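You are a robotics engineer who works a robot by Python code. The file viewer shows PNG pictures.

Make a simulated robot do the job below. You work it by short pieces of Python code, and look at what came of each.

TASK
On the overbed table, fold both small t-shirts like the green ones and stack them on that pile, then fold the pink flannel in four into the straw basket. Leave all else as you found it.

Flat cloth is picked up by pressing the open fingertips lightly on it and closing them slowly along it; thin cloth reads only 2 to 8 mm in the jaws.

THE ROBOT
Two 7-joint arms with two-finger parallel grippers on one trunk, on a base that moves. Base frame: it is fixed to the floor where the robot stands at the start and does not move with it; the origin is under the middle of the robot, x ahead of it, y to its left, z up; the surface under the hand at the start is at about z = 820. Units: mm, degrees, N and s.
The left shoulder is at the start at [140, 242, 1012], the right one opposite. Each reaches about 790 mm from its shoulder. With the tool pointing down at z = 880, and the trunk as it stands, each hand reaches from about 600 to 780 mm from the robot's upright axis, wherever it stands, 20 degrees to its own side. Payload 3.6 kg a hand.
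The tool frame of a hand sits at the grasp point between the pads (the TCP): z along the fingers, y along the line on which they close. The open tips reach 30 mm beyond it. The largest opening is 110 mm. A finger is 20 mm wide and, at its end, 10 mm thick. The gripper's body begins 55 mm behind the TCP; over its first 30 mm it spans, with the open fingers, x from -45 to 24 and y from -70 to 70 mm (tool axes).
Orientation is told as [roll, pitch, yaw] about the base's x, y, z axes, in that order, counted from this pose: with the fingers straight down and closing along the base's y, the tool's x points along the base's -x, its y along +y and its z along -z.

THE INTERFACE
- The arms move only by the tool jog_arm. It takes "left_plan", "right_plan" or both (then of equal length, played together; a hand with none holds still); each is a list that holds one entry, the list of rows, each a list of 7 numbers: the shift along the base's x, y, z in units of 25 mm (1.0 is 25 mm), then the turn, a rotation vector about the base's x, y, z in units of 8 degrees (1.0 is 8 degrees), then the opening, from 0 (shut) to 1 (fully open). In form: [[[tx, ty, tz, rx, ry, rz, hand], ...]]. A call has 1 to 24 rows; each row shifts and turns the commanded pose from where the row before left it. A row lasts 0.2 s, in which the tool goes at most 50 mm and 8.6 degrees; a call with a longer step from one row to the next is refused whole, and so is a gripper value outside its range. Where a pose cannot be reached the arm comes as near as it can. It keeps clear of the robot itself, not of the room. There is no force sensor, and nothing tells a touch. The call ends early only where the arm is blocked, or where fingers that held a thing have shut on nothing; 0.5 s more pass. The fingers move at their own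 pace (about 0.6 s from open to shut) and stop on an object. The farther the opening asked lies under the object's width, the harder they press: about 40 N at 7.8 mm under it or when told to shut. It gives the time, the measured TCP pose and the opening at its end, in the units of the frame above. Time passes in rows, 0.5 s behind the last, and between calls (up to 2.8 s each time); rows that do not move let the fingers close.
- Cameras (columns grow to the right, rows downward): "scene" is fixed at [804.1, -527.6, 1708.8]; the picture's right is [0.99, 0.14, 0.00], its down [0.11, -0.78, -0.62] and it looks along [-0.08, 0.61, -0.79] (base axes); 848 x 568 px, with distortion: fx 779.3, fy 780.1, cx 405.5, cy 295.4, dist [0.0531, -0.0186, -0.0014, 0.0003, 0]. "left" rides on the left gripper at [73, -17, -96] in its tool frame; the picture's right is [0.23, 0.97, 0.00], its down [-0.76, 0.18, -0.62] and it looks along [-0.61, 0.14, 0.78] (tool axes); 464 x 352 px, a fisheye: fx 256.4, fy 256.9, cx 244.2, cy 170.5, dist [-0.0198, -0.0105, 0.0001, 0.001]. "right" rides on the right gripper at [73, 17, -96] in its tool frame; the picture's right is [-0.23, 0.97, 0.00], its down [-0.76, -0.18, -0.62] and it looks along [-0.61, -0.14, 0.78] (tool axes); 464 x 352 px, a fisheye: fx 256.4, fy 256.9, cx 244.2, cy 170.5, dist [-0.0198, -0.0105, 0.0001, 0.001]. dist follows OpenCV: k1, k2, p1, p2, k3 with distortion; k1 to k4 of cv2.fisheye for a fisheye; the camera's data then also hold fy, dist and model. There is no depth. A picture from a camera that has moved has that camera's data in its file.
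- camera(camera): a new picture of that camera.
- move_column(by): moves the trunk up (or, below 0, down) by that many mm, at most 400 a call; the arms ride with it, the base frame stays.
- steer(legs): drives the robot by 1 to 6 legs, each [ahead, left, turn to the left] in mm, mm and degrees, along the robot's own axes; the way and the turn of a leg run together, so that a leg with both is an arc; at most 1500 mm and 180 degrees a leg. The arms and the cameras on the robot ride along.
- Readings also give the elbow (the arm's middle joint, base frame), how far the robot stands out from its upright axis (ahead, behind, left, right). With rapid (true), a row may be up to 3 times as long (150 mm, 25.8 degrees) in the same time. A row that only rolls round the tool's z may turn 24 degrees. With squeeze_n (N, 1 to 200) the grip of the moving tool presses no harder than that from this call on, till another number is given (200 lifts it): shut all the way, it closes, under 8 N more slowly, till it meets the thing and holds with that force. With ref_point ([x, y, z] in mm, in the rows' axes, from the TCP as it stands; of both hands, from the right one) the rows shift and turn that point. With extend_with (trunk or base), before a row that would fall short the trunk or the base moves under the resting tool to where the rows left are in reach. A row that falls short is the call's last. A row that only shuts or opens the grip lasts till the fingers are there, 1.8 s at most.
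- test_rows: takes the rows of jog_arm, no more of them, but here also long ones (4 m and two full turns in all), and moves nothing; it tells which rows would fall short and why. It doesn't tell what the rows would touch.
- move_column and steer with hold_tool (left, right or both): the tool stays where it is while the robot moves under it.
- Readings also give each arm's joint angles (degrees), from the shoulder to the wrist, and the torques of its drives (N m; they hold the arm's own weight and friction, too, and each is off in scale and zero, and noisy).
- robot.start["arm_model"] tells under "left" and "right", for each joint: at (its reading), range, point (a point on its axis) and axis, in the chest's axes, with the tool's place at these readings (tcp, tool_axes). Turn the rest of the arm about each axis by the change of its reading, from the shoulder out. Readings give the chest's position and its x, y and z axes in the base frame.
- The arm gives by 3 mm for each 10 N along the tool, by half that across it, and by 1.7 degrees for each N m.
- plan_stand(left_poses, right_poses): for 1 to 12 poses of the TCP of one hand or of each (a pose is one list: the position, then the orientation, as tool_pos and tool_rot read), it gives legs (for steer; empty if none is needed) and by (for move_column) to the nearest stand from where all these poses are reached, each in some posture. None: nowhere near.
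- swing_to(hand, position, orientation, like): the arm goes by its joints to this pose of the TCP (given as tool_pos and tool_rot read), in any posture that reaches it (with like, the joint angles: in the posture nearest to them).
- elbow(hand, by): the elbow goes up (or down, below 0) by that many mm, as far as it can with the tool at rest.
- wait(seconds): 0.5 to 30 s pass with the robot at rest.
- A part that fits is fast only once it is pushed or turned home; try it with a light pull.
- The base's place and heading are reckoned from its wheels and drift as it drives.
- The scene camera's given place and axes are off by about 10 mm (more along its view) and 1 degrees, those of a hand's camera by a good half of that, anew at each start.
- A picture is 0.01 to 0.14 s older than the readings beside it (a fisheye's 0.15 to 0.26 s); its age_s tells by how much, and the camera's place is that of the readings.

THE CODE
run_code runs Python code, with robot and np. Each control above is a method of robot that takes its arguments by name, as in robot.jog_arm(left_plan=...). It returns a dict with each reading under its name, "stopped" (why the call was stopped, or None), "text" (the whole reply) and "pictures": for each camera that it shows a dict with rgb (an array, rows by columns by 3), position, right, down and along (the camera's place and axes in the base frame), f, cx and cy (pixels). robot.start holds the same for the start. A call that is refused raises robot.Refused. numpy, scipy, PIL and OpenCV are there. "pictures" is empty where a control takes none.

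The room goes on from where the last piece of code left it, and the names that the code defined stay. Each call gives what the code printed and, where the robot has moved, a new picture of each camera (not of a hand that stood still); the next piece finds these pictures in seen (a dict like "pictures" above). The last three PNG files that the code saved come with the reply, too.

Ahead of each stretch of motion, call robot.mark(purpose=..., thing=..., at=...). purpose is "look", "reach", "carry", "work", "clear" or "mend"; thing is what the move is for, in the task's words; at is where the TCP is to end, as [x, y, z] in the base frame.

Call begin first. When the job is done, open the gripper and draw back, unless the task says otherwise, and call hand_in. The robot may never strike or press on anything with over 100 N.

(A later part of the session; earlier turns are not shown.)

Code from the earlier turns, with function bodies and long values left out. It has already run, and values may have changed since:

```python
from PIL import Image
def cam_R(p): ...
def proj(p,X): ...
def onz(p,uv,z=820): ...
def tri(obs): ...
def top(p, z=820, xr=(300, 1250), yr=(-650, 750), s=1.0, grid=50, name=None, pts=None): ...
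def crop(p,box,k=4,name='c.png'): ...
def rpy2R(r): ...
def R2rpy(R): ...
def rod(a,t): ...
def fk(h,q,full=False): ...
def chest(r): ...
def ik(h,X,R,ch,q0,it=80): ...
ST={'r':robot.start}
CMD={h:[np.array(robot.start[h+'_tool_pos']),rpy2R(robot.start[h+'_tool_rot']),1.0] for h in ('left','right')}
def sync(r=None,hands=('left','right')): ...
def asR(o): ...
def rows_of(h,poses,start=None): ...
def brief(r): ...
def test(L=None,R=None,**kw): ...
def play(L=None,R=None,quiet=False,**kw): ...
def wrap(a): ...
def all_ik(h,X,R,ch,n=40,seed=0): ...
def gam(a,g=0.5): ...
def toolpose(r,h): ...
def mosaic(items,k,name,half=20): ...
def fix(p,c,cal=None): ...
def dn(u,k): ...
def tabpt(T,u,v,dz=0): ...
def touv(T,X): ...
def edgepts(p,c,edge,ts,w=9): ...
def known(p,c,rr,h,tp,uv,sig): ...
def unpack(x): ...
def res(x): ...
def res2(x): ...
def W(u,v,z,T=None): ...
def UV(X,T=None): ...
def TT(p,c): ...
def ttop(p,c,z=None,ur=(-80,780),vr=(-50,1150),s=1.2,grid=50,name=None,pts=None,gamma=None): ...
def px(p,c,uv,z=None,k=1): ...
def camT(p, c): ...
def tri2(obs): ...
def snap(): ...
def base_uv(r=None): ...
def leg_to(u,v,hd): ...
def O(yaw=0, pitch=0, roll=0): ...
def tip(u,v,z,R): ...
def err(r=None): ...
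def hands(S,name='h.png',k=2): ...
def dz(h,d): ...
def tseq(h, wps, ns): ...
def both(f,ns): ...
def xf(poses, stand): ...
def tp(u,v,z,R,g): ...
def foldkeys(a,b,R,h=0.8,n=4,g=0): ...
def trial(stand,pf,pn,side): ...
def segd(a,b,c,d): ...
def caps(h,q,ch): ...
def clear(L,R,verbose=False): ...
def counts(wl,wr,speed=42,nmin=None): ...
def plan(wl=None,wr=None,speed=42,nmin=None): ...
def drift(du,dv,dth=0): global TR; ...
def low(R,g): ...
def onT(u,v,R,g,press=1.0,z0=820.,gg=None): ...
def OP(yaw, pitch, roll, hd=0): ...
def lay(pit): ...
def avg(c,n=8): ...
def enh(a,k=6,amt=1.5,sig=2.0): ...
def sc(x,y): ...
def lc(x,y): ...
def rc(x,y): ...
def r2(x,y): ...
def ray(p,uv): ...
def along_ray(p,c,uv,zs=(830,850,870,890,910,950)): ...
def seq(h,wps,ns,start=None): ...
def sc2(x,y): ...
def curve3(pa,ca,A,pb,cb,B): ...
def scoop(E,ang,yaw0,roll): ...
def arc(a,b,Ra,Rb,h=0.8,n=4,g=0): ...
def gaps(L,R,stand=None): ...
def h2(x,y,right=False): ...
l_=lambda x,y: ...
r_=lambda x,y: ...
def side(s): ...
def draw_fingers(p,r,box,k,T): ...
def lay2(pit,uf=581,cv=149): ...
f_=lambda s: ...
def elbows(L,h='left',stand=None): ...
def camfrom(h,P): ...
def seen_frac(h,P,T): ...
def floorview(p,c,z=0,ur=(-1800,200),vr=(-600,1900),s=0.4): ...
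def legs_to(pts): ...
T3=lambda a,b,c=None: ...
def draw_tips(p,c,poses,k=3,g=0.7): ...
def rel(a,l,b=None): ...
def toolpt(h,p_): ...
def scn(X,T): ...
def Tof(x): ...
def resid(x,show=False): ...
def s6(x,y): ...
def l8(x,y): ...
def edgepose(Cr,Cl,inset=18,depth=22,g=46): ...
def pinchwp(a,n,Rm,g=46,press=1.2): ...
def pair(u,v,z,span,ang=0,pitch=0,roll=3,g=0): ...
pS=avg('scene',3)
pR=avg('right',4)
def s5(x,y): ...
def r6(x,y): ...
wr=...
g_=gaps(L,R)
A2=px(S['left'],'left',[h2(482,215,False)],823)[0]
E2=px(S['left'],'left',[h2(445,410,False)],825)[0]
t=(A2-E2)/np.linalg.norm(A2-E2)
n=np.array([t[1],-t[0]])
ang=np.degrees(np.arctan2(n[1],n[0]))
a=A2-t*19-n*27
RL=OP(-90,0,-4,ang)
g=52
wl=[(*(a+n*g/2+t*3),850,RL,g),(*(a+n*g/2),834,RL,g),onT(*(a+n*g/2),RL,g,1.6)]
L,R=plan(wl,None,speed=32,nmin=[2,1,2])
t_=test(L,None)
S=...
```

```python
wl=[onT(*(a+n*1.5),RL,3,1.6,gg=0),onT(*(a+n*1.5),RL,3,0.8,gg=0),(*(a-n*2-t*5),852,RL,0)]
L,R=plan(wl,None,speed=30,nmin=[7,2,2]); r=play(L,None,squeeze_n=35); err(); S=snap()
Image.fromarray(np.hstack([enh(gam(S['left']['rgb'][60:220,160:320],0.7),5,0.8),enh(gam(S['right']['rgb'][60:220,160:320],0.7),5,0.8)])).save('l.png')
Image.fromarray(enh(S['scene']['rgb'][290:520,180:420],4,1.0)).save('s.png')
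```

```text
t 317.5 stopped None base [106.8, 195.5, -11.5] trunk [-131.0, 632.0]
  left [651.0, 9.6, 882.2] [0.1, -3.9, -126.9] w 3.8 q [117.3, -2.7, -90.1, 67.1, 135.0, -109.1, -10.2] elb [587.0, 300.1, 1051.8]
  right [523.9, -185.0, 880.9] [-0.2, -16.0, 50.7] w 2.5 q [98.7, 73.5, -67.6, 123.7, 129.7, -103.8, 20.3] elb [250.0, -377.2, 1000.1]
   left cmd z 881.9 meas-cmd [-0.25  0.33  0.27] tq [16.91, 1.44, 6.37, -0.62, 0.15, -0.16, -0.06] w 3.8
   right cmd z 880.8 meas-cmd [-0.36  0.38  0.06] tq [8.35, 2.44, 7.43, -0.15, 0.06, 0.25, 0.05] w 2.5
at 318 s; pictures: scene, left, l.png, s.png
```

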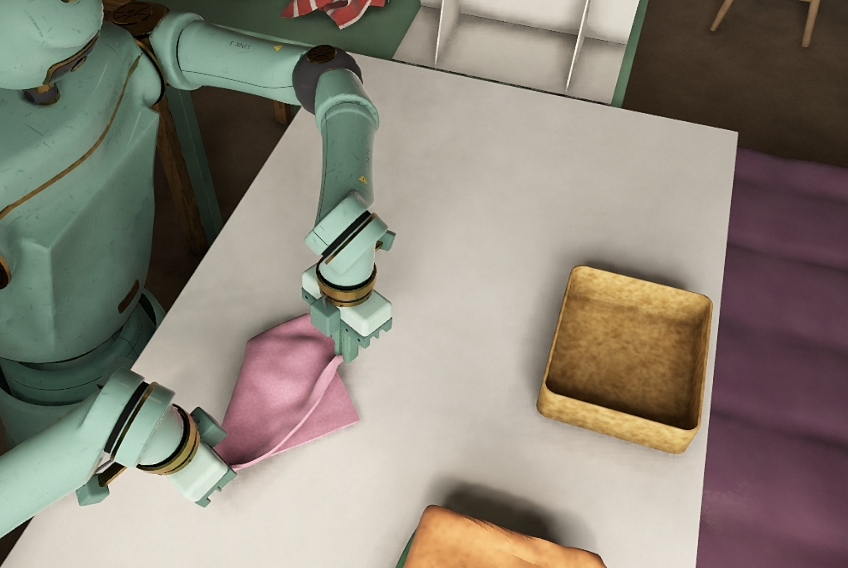

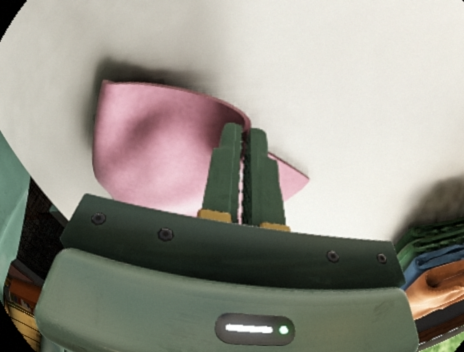

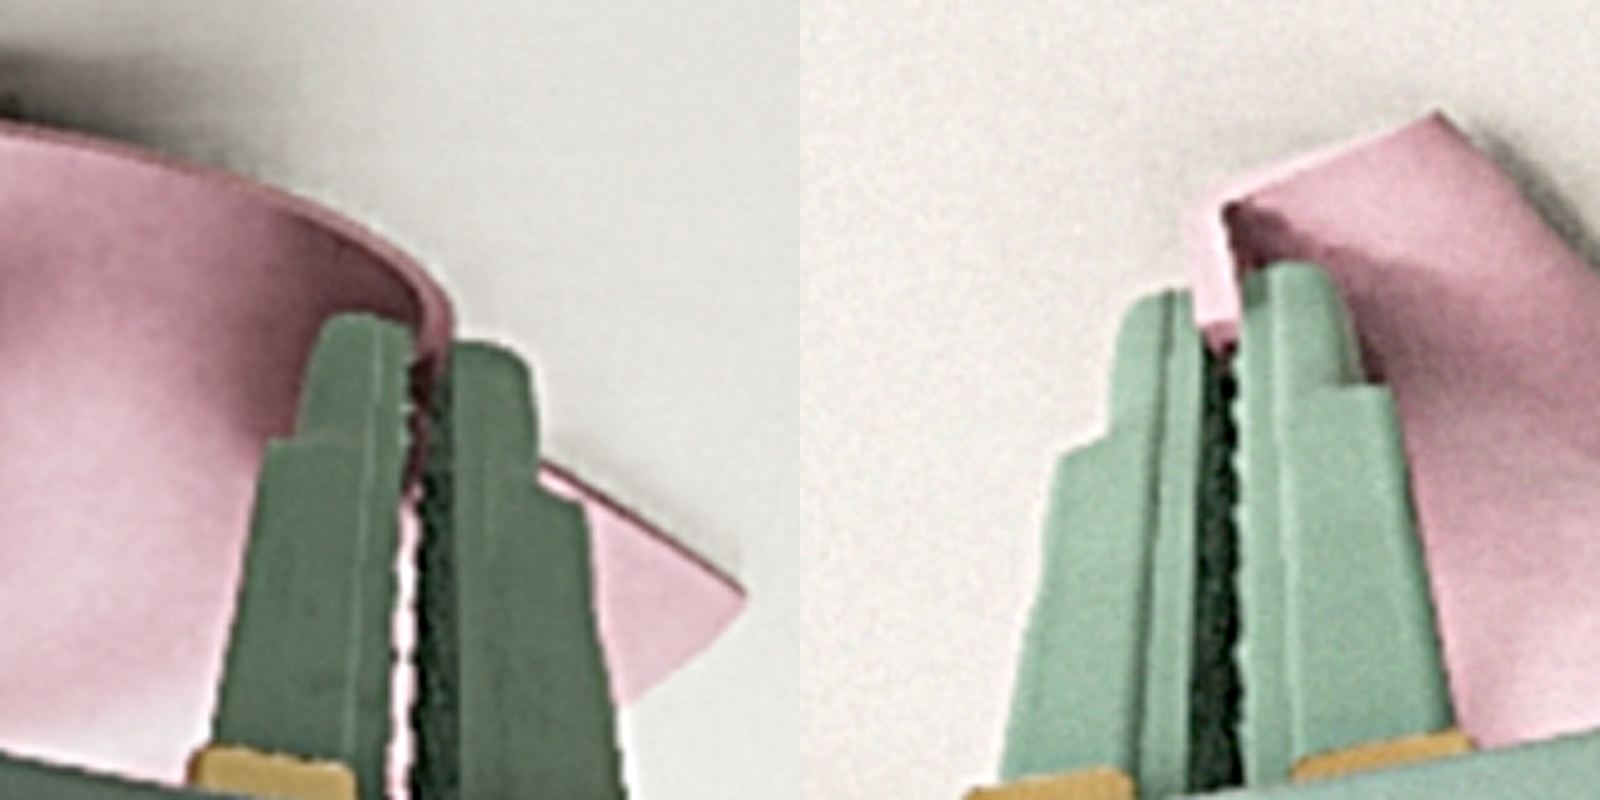

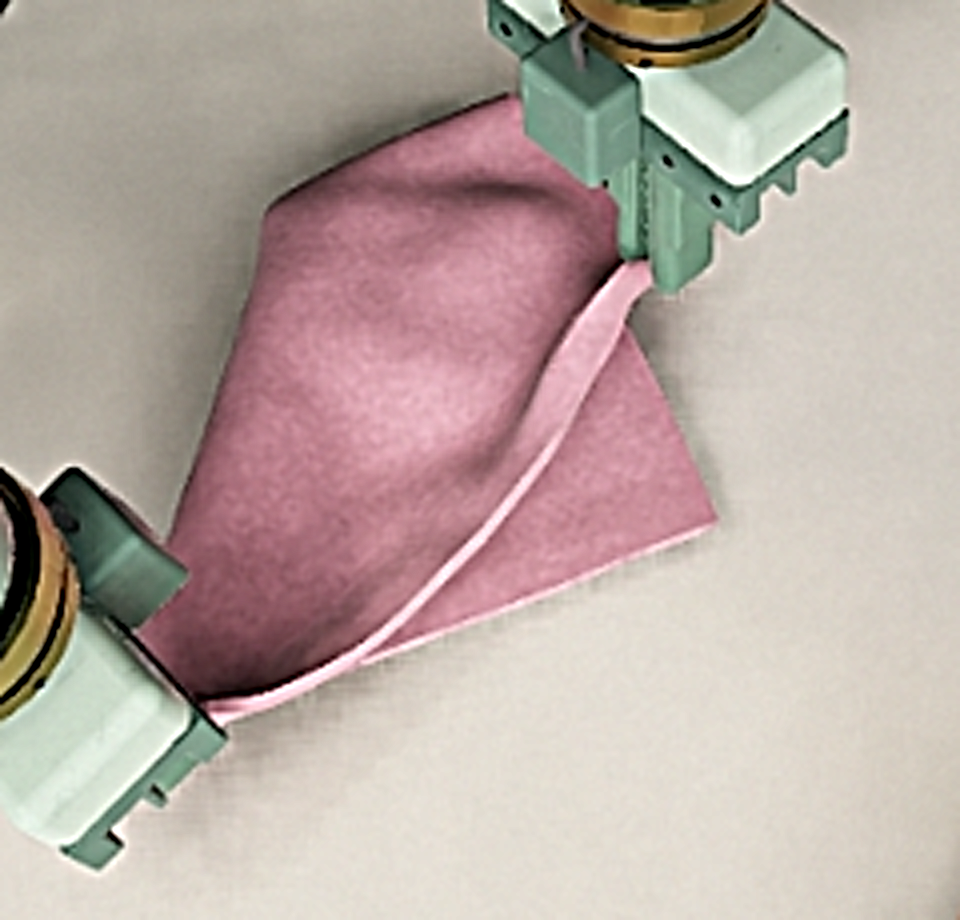

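```python
print(robot.start['arm_model']['left']['range'])
def qs(Sq,h):
    ch=chest(ST['r']); q=np.array(ST['r'][h+'_joint angles']); out=[]
    for P in Sq: q,e=ik(h,P[0]-[0,0,3],P[1],ch,q); out.append(q.copy())
    return np.array(out)
for pit,rol,uu in ((25,6,240),(35,8,240),(25,15,240),(30,10,220)):
    ww=[pair(215,370,940,212,-16,pit*0.3,rol),pair(225,420,1025,208,-7,pit*0.7,rol),pair(uu,470,1088,207,0,pit,rol)]
    L,R=plan([w[0] for w in ww],[w[1] for w in ww],speed=30); print(pit,rol,uu,len(L),test(L,R),gaps(L,R)[0]); print(qs(L,'left')[-1].round(),qs(R,'right')[-1].round())
```

```text
[[-66.0, 170.0], [-23.0, 147.0], [-147.0, 147.0], [2.0, 144.0], [-164.0, 164.0], [-164.0, 164.0], [-172.0, 172.0]]
25 6 240 11 every row is in reach [155, 148, 140, 133, 131, 129, 128, 127, 126, 125, 125]
[ 150.   26.  -88.   98.  143. -111.   23.] [ 134.   36.  -67.  104.  148. -136.   33.]
35 8 240 11 every row is in reach [158, 153, 148, 143, 141, 139, 137, 135, 134, 132, 131]
[ 150.   28.  -87.  108.  131. -106.   29.] [ 131.   39.  -64.  114.  137. -131.   34.]
25 15 240 11 every row is in reach [167, 171, 175, 174, 173, 171, 169, 167, 164, 162, 160]
[ 146.   31.  -83.  102.  138. -105.   23.] [ 130.   40.  -63.  107.  143. -126.   28.]
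30 10 220 11 every row is in reach [161, 158, 155, 153, 151, 149, 148, 146, 144, 143, 142]
[ 151.   30.  -86.  108.  137. -106.   28.] [ 134.   41.  -65.  113.  143. -129.   35.]
at 318 s; pictures: scene
```

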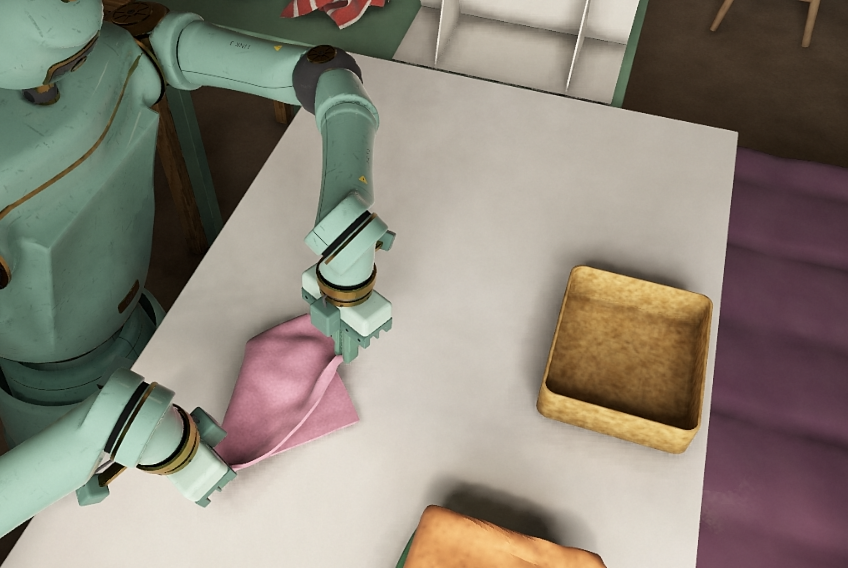

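```python
ww=[pair(215,370,940,213,-16,8,8),pair(222,420,1025,210,-7,18,6),pair(232,470,1088,209,0,25,5)]
L,R=plan([w[0] for w in ww],[w[1] for w in ww],speed=28); t_=test(L,R); print(len(L),t_)
robot.mark(purpose='work',thing='pink flannel',at=[float(x) for x in R[-1][0]])
if t_.startswith('every'):
    r=play(L,R); err(); S=snap(); hands(S,'h.png'); Image.fromarray(enh(S['scene']['rgb'][100:460,200:480],3,0.8)).save('s.png')
```

```text
11 every row is in reach
t 320.3 stopped None base [106.8, 195.4, -11.5] trunk [-131.0, 632.0]
  left [626.6, 157.5, 1114.7] [25.1, -4.9, -101.6] w 3.4 q [151.1, 25.6, -88.3, 100.0, 143.5, -111.8, 24.2] elb [531.8, 467.1, 1206.0]
  right [583.8, -53.1, 1115.1] [-24.9, -5.2, 78.3] w 2.5 q [135.8, 36.8, -68.7, 105.9, 149.5, -135.3, 33.9] elb [393.1, -276.9, 1137.9]
   left cmd z 1115.1 meas-cmd [ 0.63  0.02 -0.39] tq [11.89, 0.95, 5.25, -3.88, -0.51, -0.2, 0.05] w 3.4
   right cmd z 1115.1 meas-cmd [-0.08 -1.03  0.01] tq [11.01, 0.1, 6.44, -2.1, -0.43, -0.12, -0.12] w 2.5
at 320 s; pictures: scene, right, left, h.png, s.png
```

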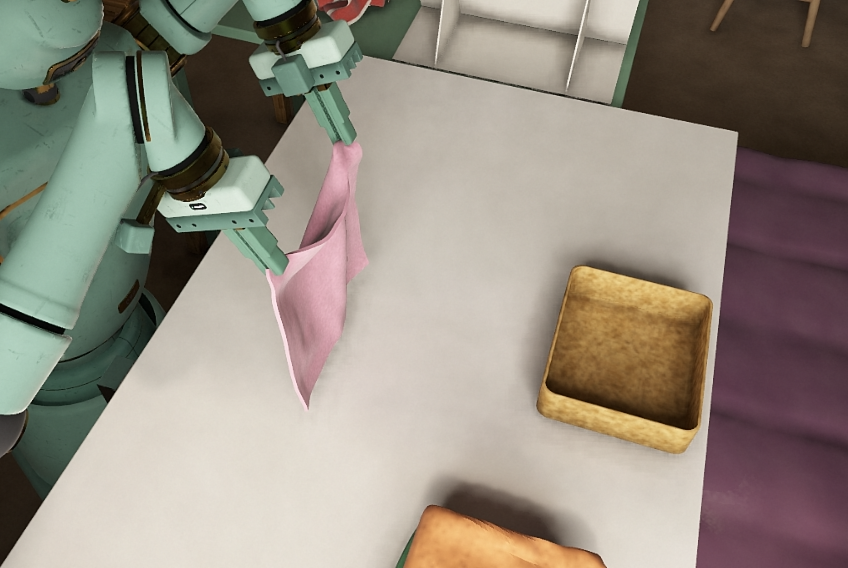

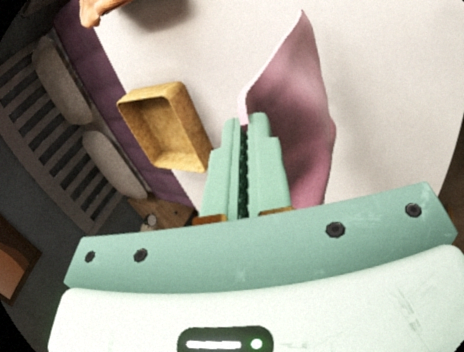

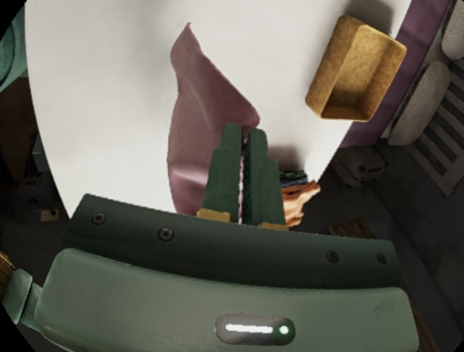

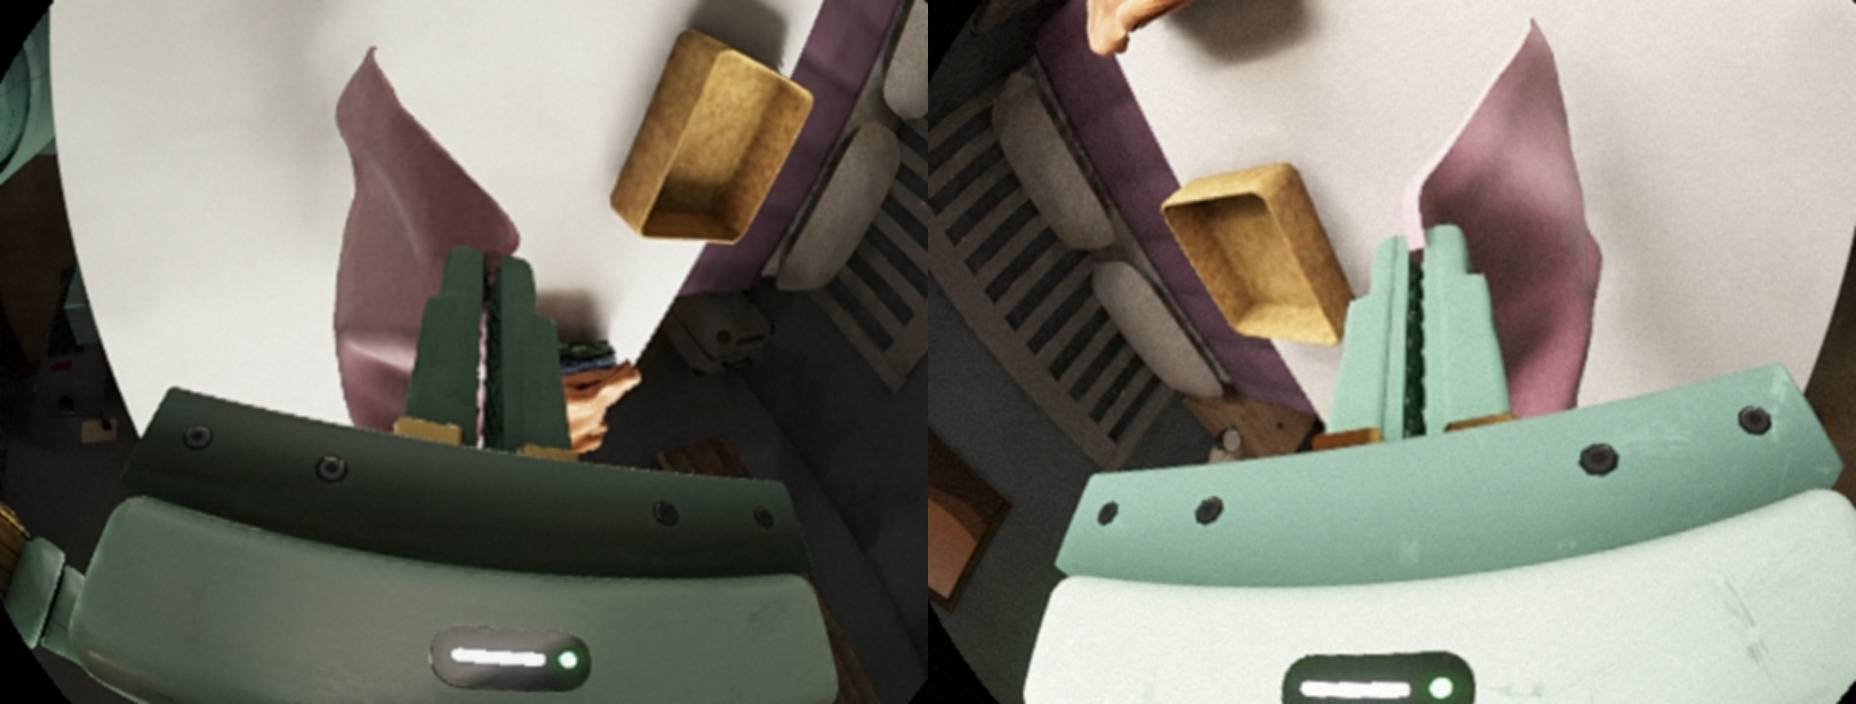

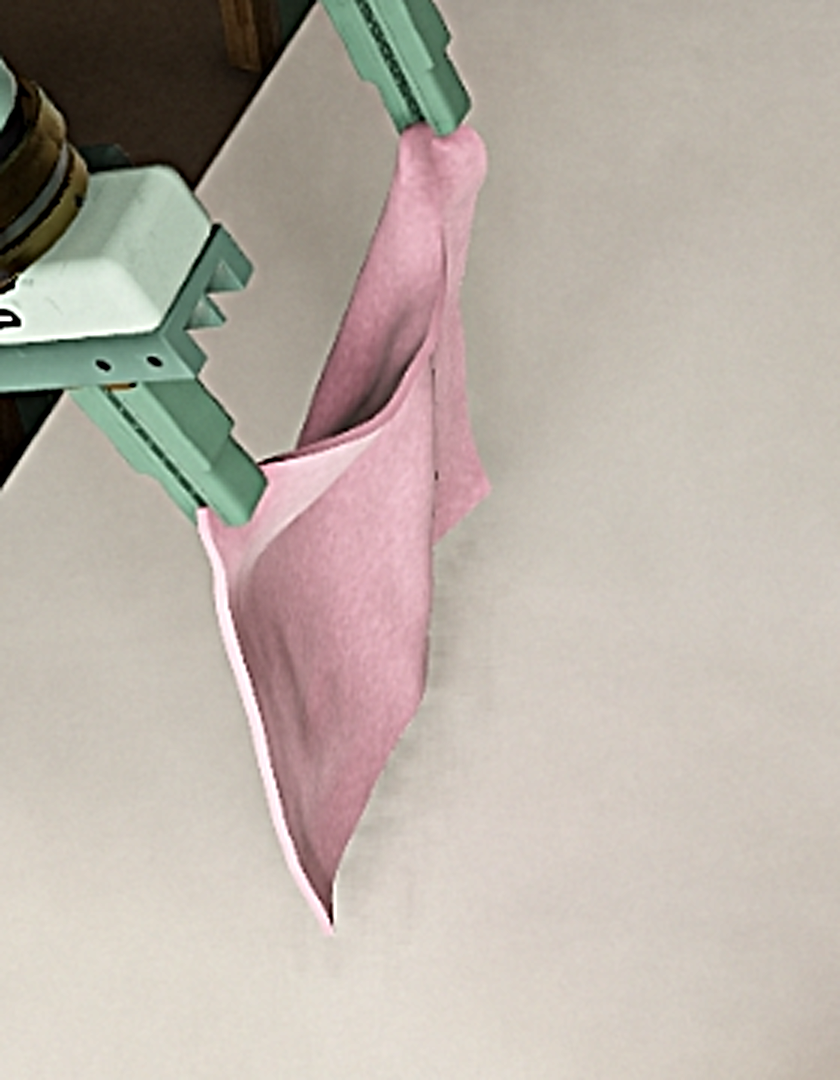

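```python
ww=[pair(255,470,1064,210,0,22,4),pair(310,470,1018,211,0,16,3),pair(372,470,955,212,0,12,3),pair(412,470,905,213,0,8,3)]
L,R=plan([w[0] for w in ww],[w[1] for w in ww],speed=28); t_=test(L,R); print(len(L),t_); print(qs(L,'left').round()[[3,6,-1]],qs(R,'right').round()[[3,6,-1]])
robot.mark(purpose='work',thing='pink flannel',at=[float(x) for x in R[-1][0]])
if t_.startswith('every'):
    r=play(L,R); err(); S=snap(); hands(S,'h.png'); ttop(S['scene'],'scene',z=823,ur=(100,560),vr=(220,770),s=2,name='t.png')
```

```text
12 every row is in reach
[[ 141.   22.  -90.   88.  140. -112.   15.]
 [ 133.   18.  -91.   76.  136. -112.    7.]
 [ 121.    7.  -90.   48.  130. -110.  -12.]] [[ 125.   32.  -69.   94.  143. -137.   25.]
 [ 117.   27.  -66.   83.  135. -137.   16.]
 [ 107.   15.  -59.   57.  117. -134.   -4.]]
t 325.7 stopped None base [106.8, 195.5, -11.5] trunk [-131.0, 632.0]
  left [810.7, 121.6, 934.8] [8.3, -3.1, -101.4] w 3.4 q [120.8, 7.0, -89.1, 49.5, 129.2, -110.3, -11.0] elb [597.9, 351.9, 1070.9]
  right [767.9, -90.5, 934.7] [-8.2, -3.1, 78.4] w 2.5 q [107.5, 15.8, -60.2, 58.2, 117.6, -132.5, -4.0] elb [486.2, -188.8, 1014.0]
   left cmd z 934.7 meas-cmd [-0.32  0.08  0.13] tq [19.45, 1.82, 4.81, -0.08, -0.07, 0.01, 0.09] w 3.4
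   right cmd z 934.7 meas-cmd [-0.56 -0.14  0.03] tq [16.98, 0.56, 5.73, 1.78, 0.05, 0.0, -0.08] w 2.5
at 326 s; pictures: scene, right, left, h.png, t.png
```

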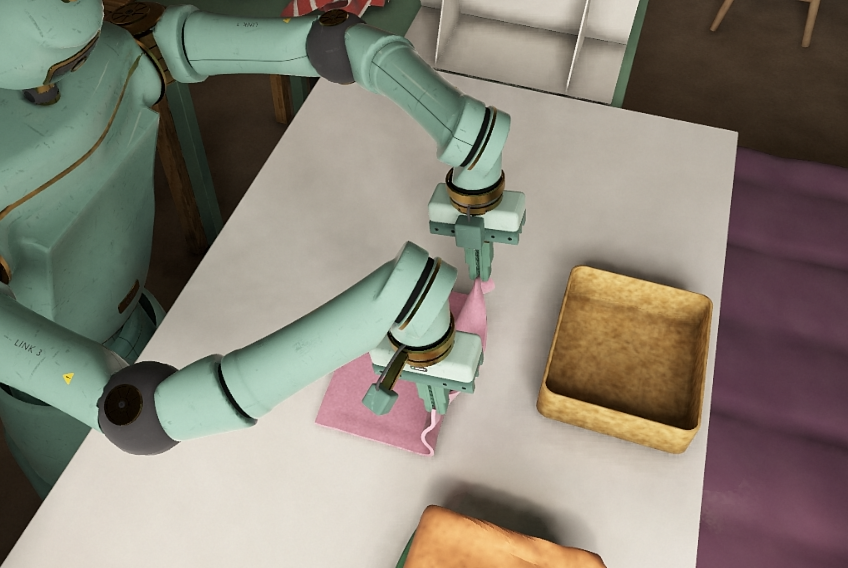

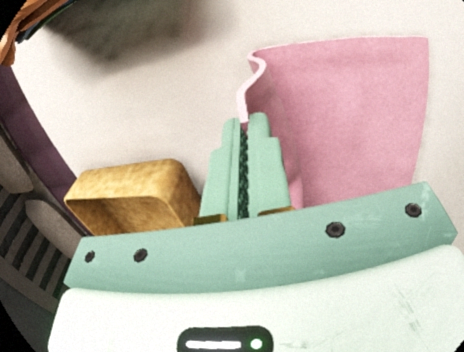

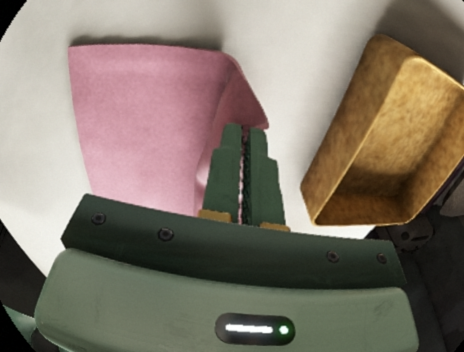

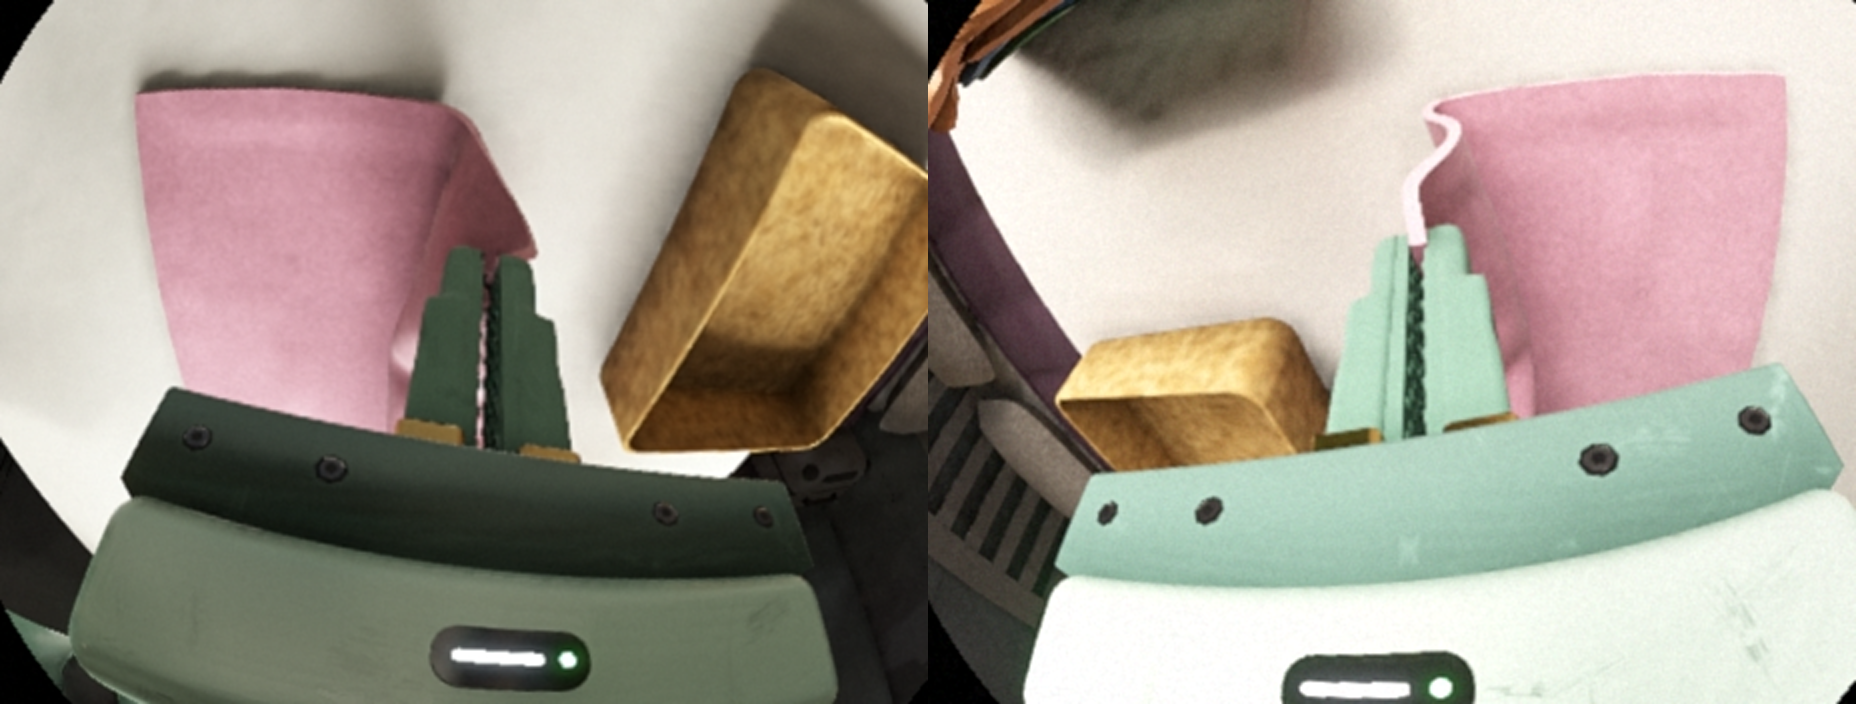

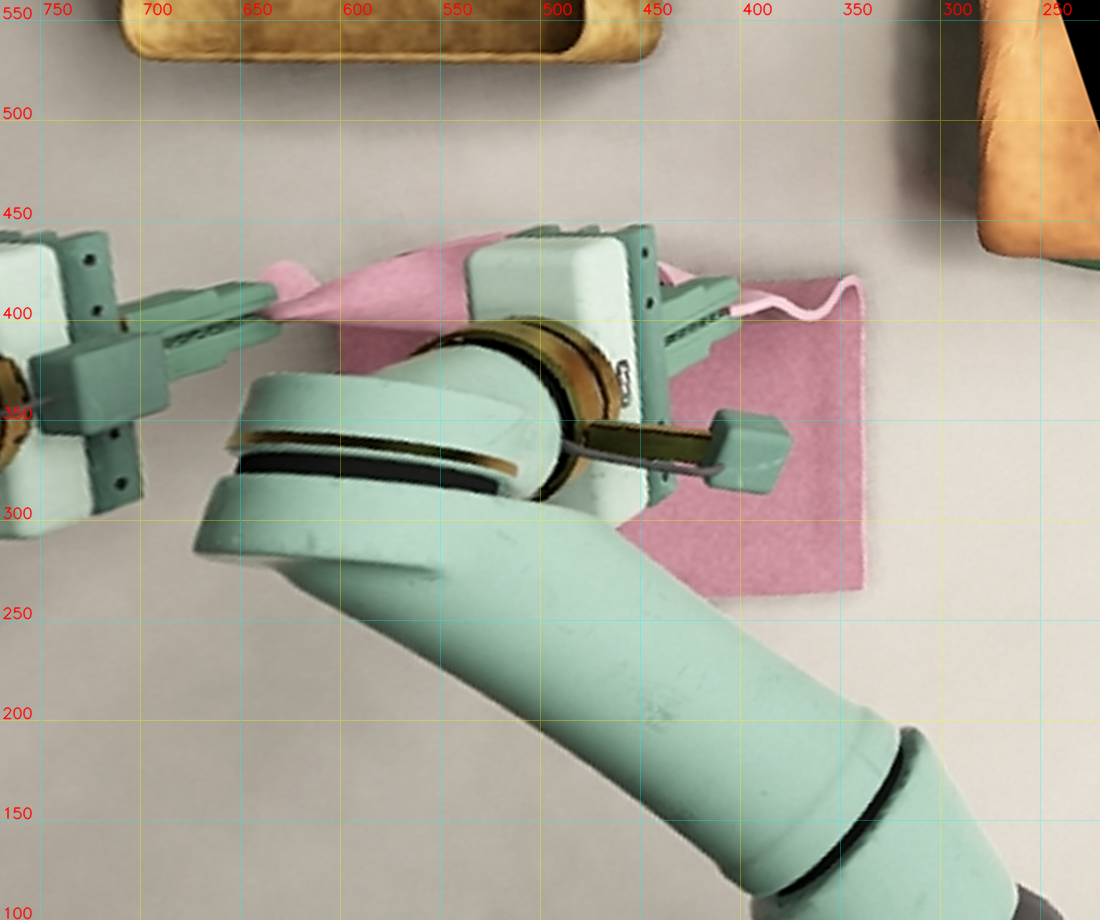

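```python
pS=avg('scene',5); pL=avg('left',5); pR=avg('right',5)
print('near left',px(pL,'left',[h2(137,95,False),h2(183,385,False),h2(280,88,False),h2(420,100,False)],823),'near right',px(pR,'right',[h2(1785,76,True),h2(1752,368,True),h2(1600,79,True),h2(1450,97,True)],823))
print(px(pS,'scene',[(316,422.5),(432,456)],823))
Image.fromarray(np.hstack([enh(pS['rgb'][250:340,440:520],10,1.0),enh(pS['rgb'][375:465,400:480],10,1.0)])).save('s.png')
Image.fromarray(np.hstack([enh(gam(pL['rgb'][30:190,170:310],0.6),6,1.0),enh(gam(pR['rgb'][30:190,180:320],0.8),6,1.0)])).save('l.png')
```

```text
near left [[260.9 601.1]
 [260.2 416.9]
 [329.7 603.9]
 [388.2 604.2]] near right [[259.7 341.5]
 [254.6 517.5]
 [345.1 341.2]
 [405.2 340.1]]
[[267.9 338.7]
 [421.9 340.5]]
at 326 s; pictures: s.png, l.png
```

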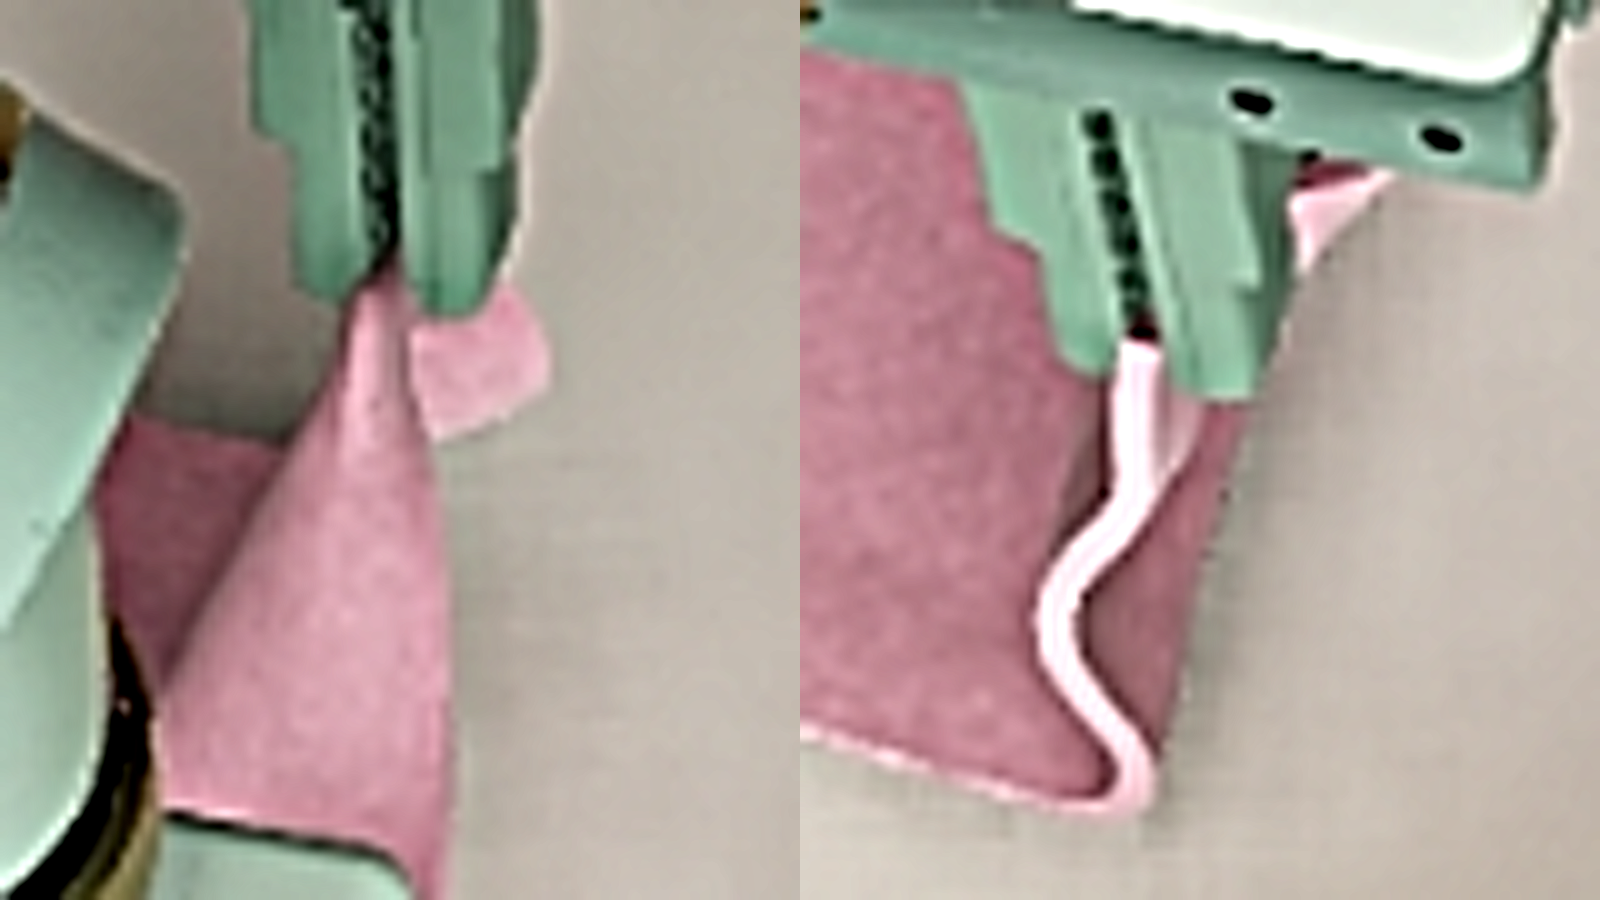

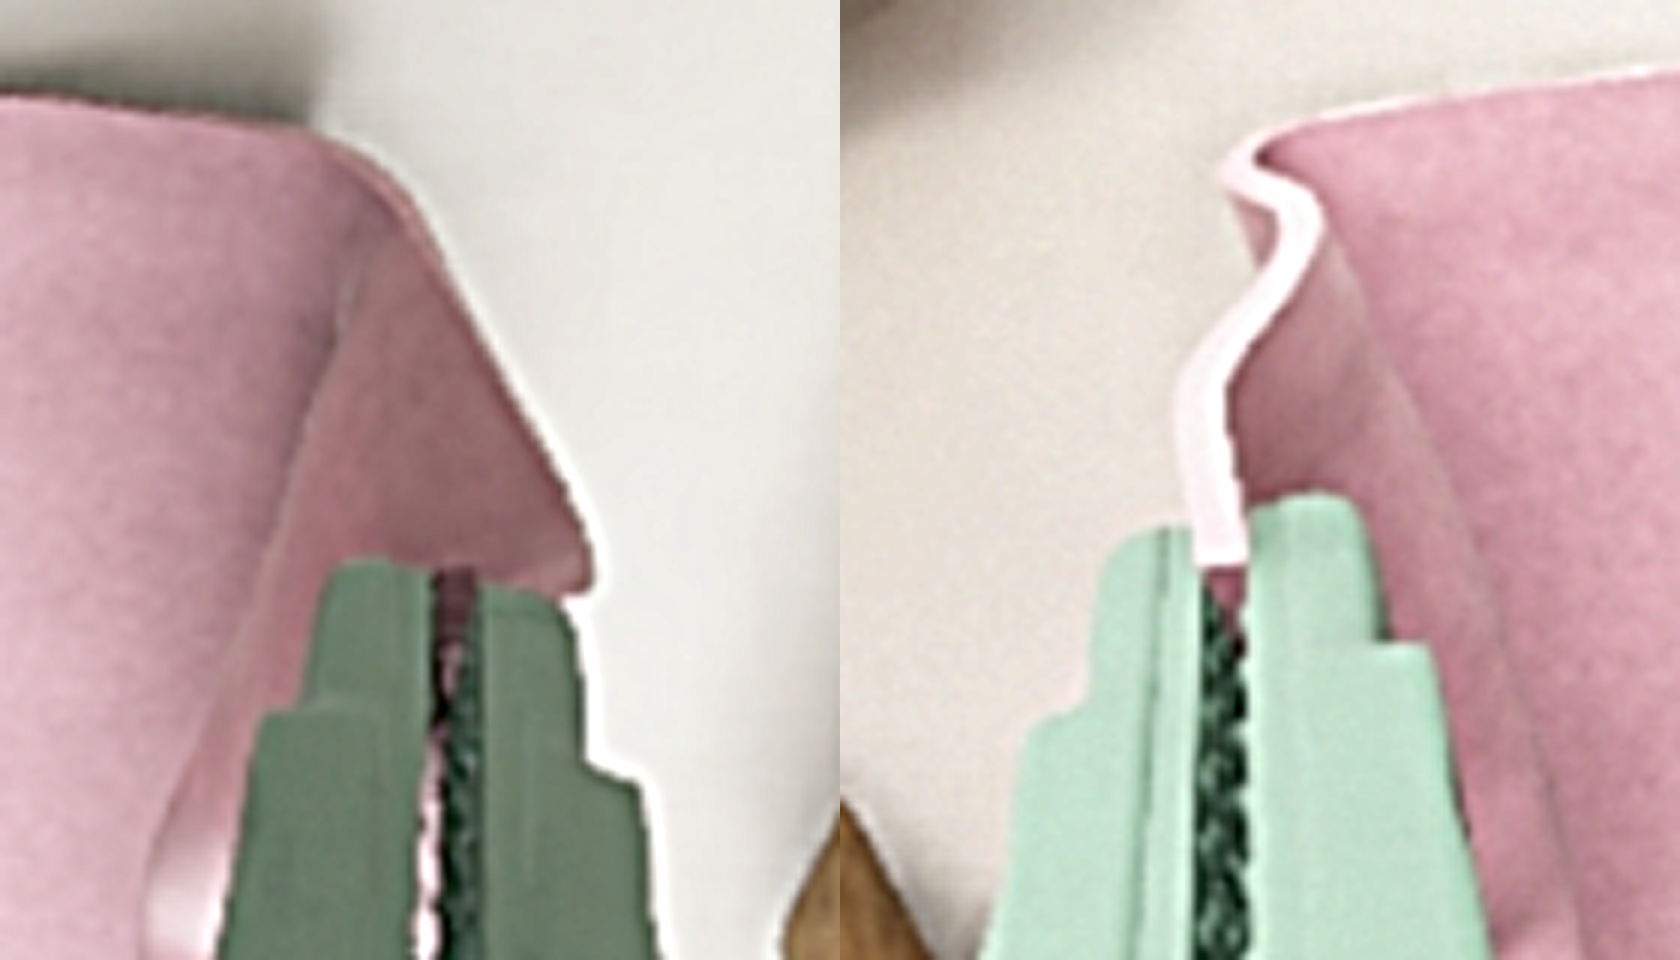

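```python
def FL(p): return OP(-90,p,-3,0)
def FR(p): return OP(90,p,3,0)
wl=[(375,578,906,FL(12),0),(338,580,890,FL(15),0),(308,581,860,FL(18),0),(291,582,834,FL(20),0)]
wr=[(372,363,912,FR(12),0),(330,362,898,FR(15),0),(297,362,866,FR(18),0),(277,361,834,FR(20),0)]
L,R=plan(wl,wr,speed=24); t_=test(L,R); print(len(L),t_,gaps(L,R)[0])
robot.mark(purpose='work',thing='pink flannel',at=[float(x) for x in R[-1][0]])
if t_.startswith('every'):
    r=play(L,R); err(); S=snap(); hands(S,'h.png'); ttop(S['scene'],'scene',z=825,ur=(180,480),vr=(280,680),s=3,name='t.png')
```

```text
8 every row is in reach [119, 120, 121, 123, 123, 124, 125, 126]
t 328.2 stopped None base [106.8, 195.5, -11.5] trunk [-131.0, 632.0]
  left [687.4, 152.3, 862.0] [19.8, -3.0, -101.4] w 3.4 q [119.9, 27.2, -97.2, 107.0, 106.9, -94.3, 20.8] elb [599.0, 461.9, 1059.0]
  right [629.2, -64.4, 862.2] [-20.1, -3.1, 78.7] w 2.5 q [92.5, 38.6, -64.3, 116.5, 108.7, -123.8, 22.6] elb [409.0, -288.9, 946.0]
   left cmd z 862.2 meas-cmd [-0.09  0.44 -0.15] tq [15.29, 0.1, 7.18, -0.78, -0.32, -0.28, -0.01] w 3.4
   right cmd z 862.2 meas-cmd [-0.46  0.55  0.05] tq [13.32, 1.7, 7.35, 1.04, -0.26, -0.09, -0.06] w 2.5
at 328 s; pictures: scene, right, left, h.png, t.png
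```

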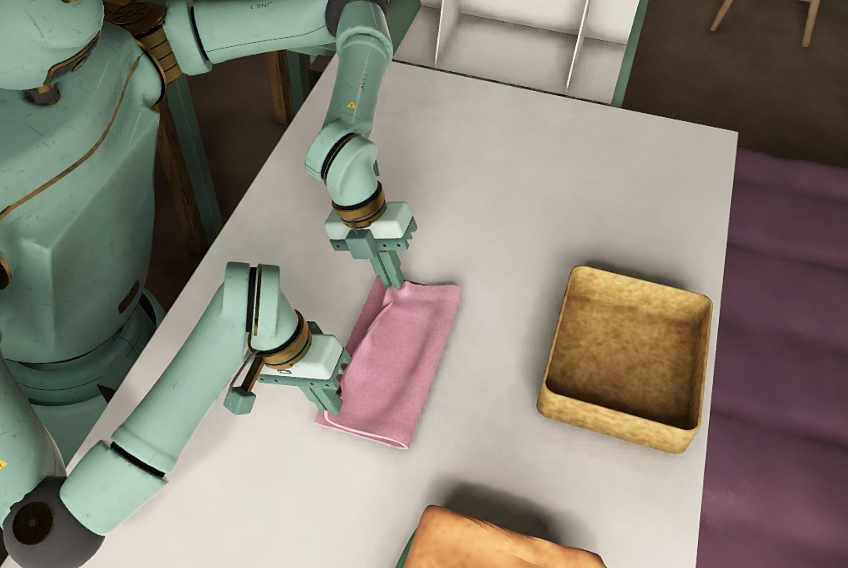

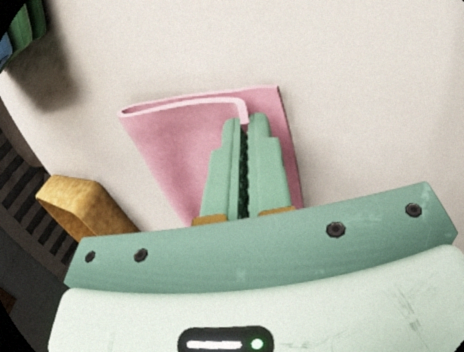

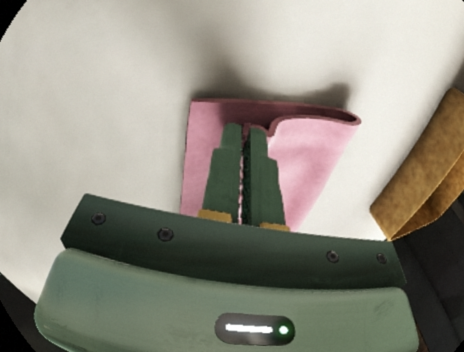

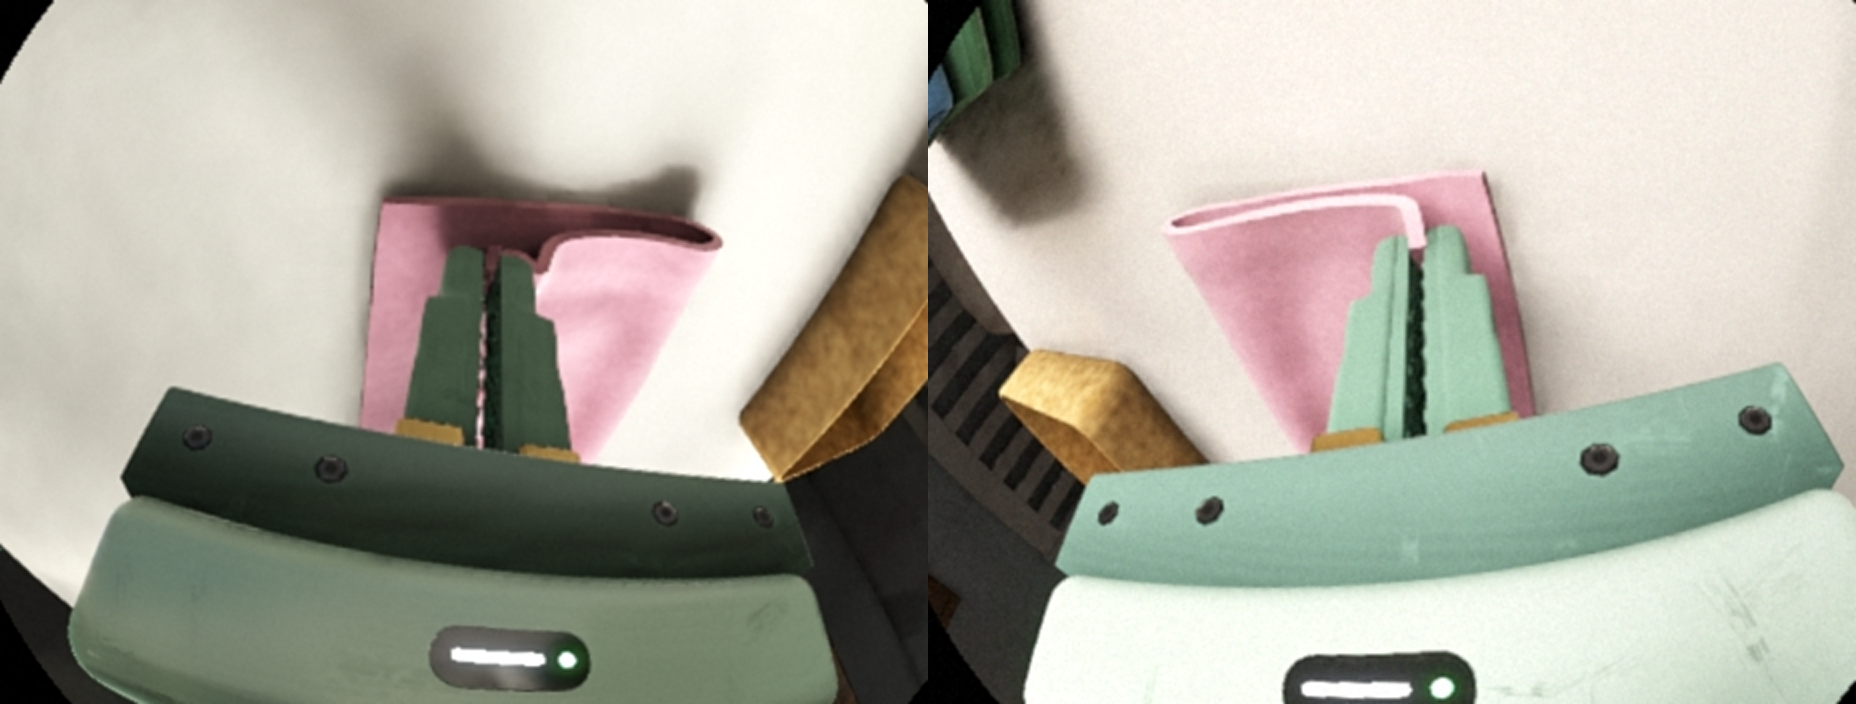

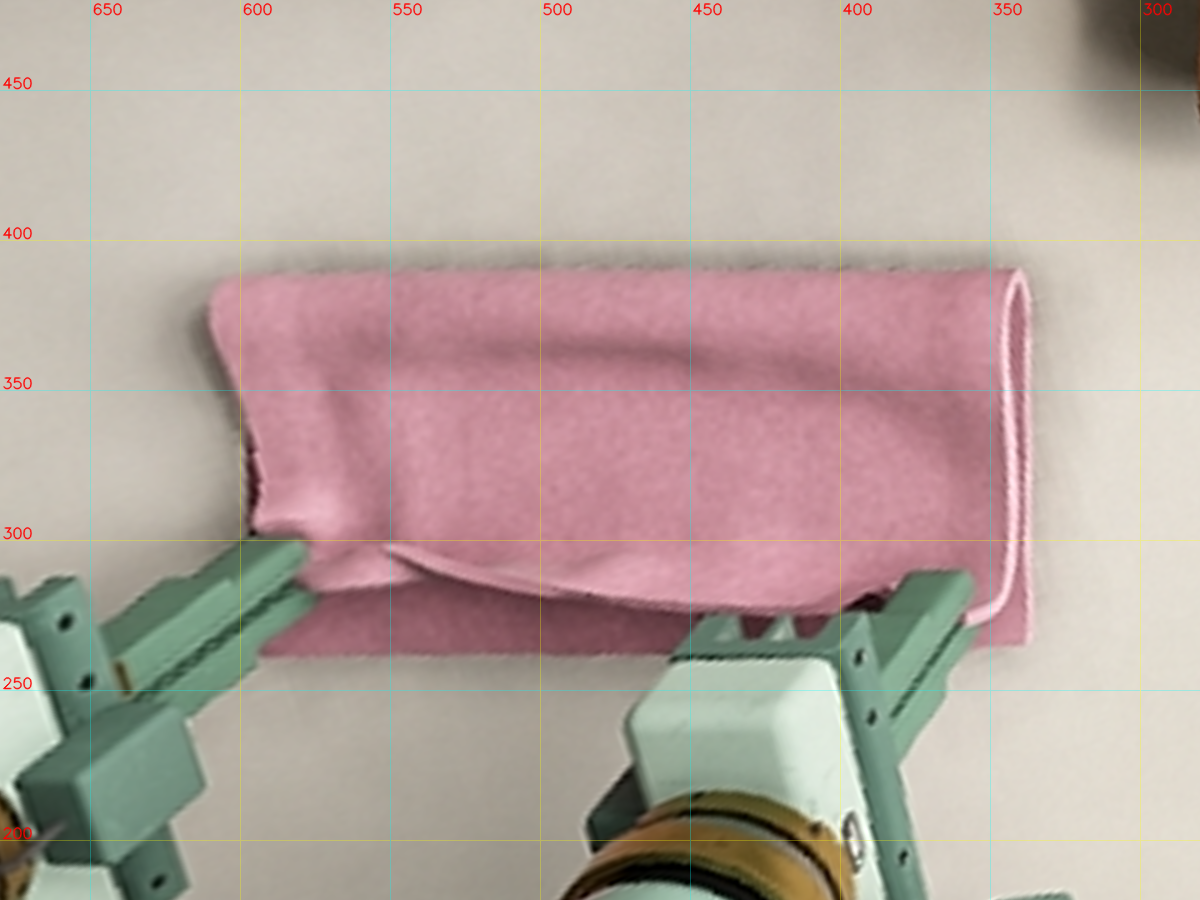

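```python
wl=[onT(278,583,FL(20),14,0,829.5),onT(246,584,FL(18),28,0,829),(236,600,868,OP(-82,18,-4,0),36),(255,690,905,O(-42,22,-6),46),(285,785,905,O(0,26,-8),52)]
wr=[onT(270,361,FR(20),14,0,829),onT(251,360,FR(18),28,0,829),(245,354,868,OP(82,18,3,0),36),(282,340,885,O(42,20,2),46),(325,336,872,O(0,20,0),52)]
L,R=plan(wl,wr,speed=36,nmin=[2,2,2,5,5]); t_=test(L,R); g_=gaps(L,R); print(len(L),t_,g_[0]); e_=elbows(L,'left')[0]; d_=[int(np.hypot(max(0,100-a),max(0,1120-b))) for a,b,c in e_]; print(d_)
if t_.startswith('every') and min(g_[0])>40 and min(d_)>100:
    robot.mark(purpose='clear',thing='pink flannel',at=[float(x) for x in R[5][0]])
    r=play(L[:6],R[:6],quiet=True)
    if ST['ok']:
        robot.mark(purpose='reach',thing='pink flannel',at=[float(x) for x in W(320,338,850)])
        r=play(L[6:],R[6:])
    S=snap(); hands(S,'h.png'); ttop(S['scene'],'scene',z=825,ur=(180,480),vr=(280,680),s=3,name='t.png')
```

```text
17 every row is in reach [126, 126, 128, 129, 141, 153, 162, 171, 181, 192, 205, 216, 228, 241, 256, 272, 289]
[248, 247, 244, 241, 232, 222, 204, 188, 173, 161, 153, 146, 141, 140, 139, 140, 143]
t 332.4 stopped None base [106.8, 195.5, -11.5] trunk [-131.0, 632.0]
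  left [719.5, 355.9, 930.8] [-8.8, -25.7, -7.5] w 51.4 q [133.0, 65.2, -101.1, 118.5, 111.8, -86.7, 82.2] elb [493.2, 642.0, 1068.0]
  right [672.3, -97.5, 900.0] [-0.2, -20.0, -11.2] w 51.4 q [108.4, 39.2, -76.6, 103.9, 111.8, -114.5, 99.8] elb [416.9, -291.9, 1012.1]
at 332 s; pictures: scene, right, left, h.png, t.png
```

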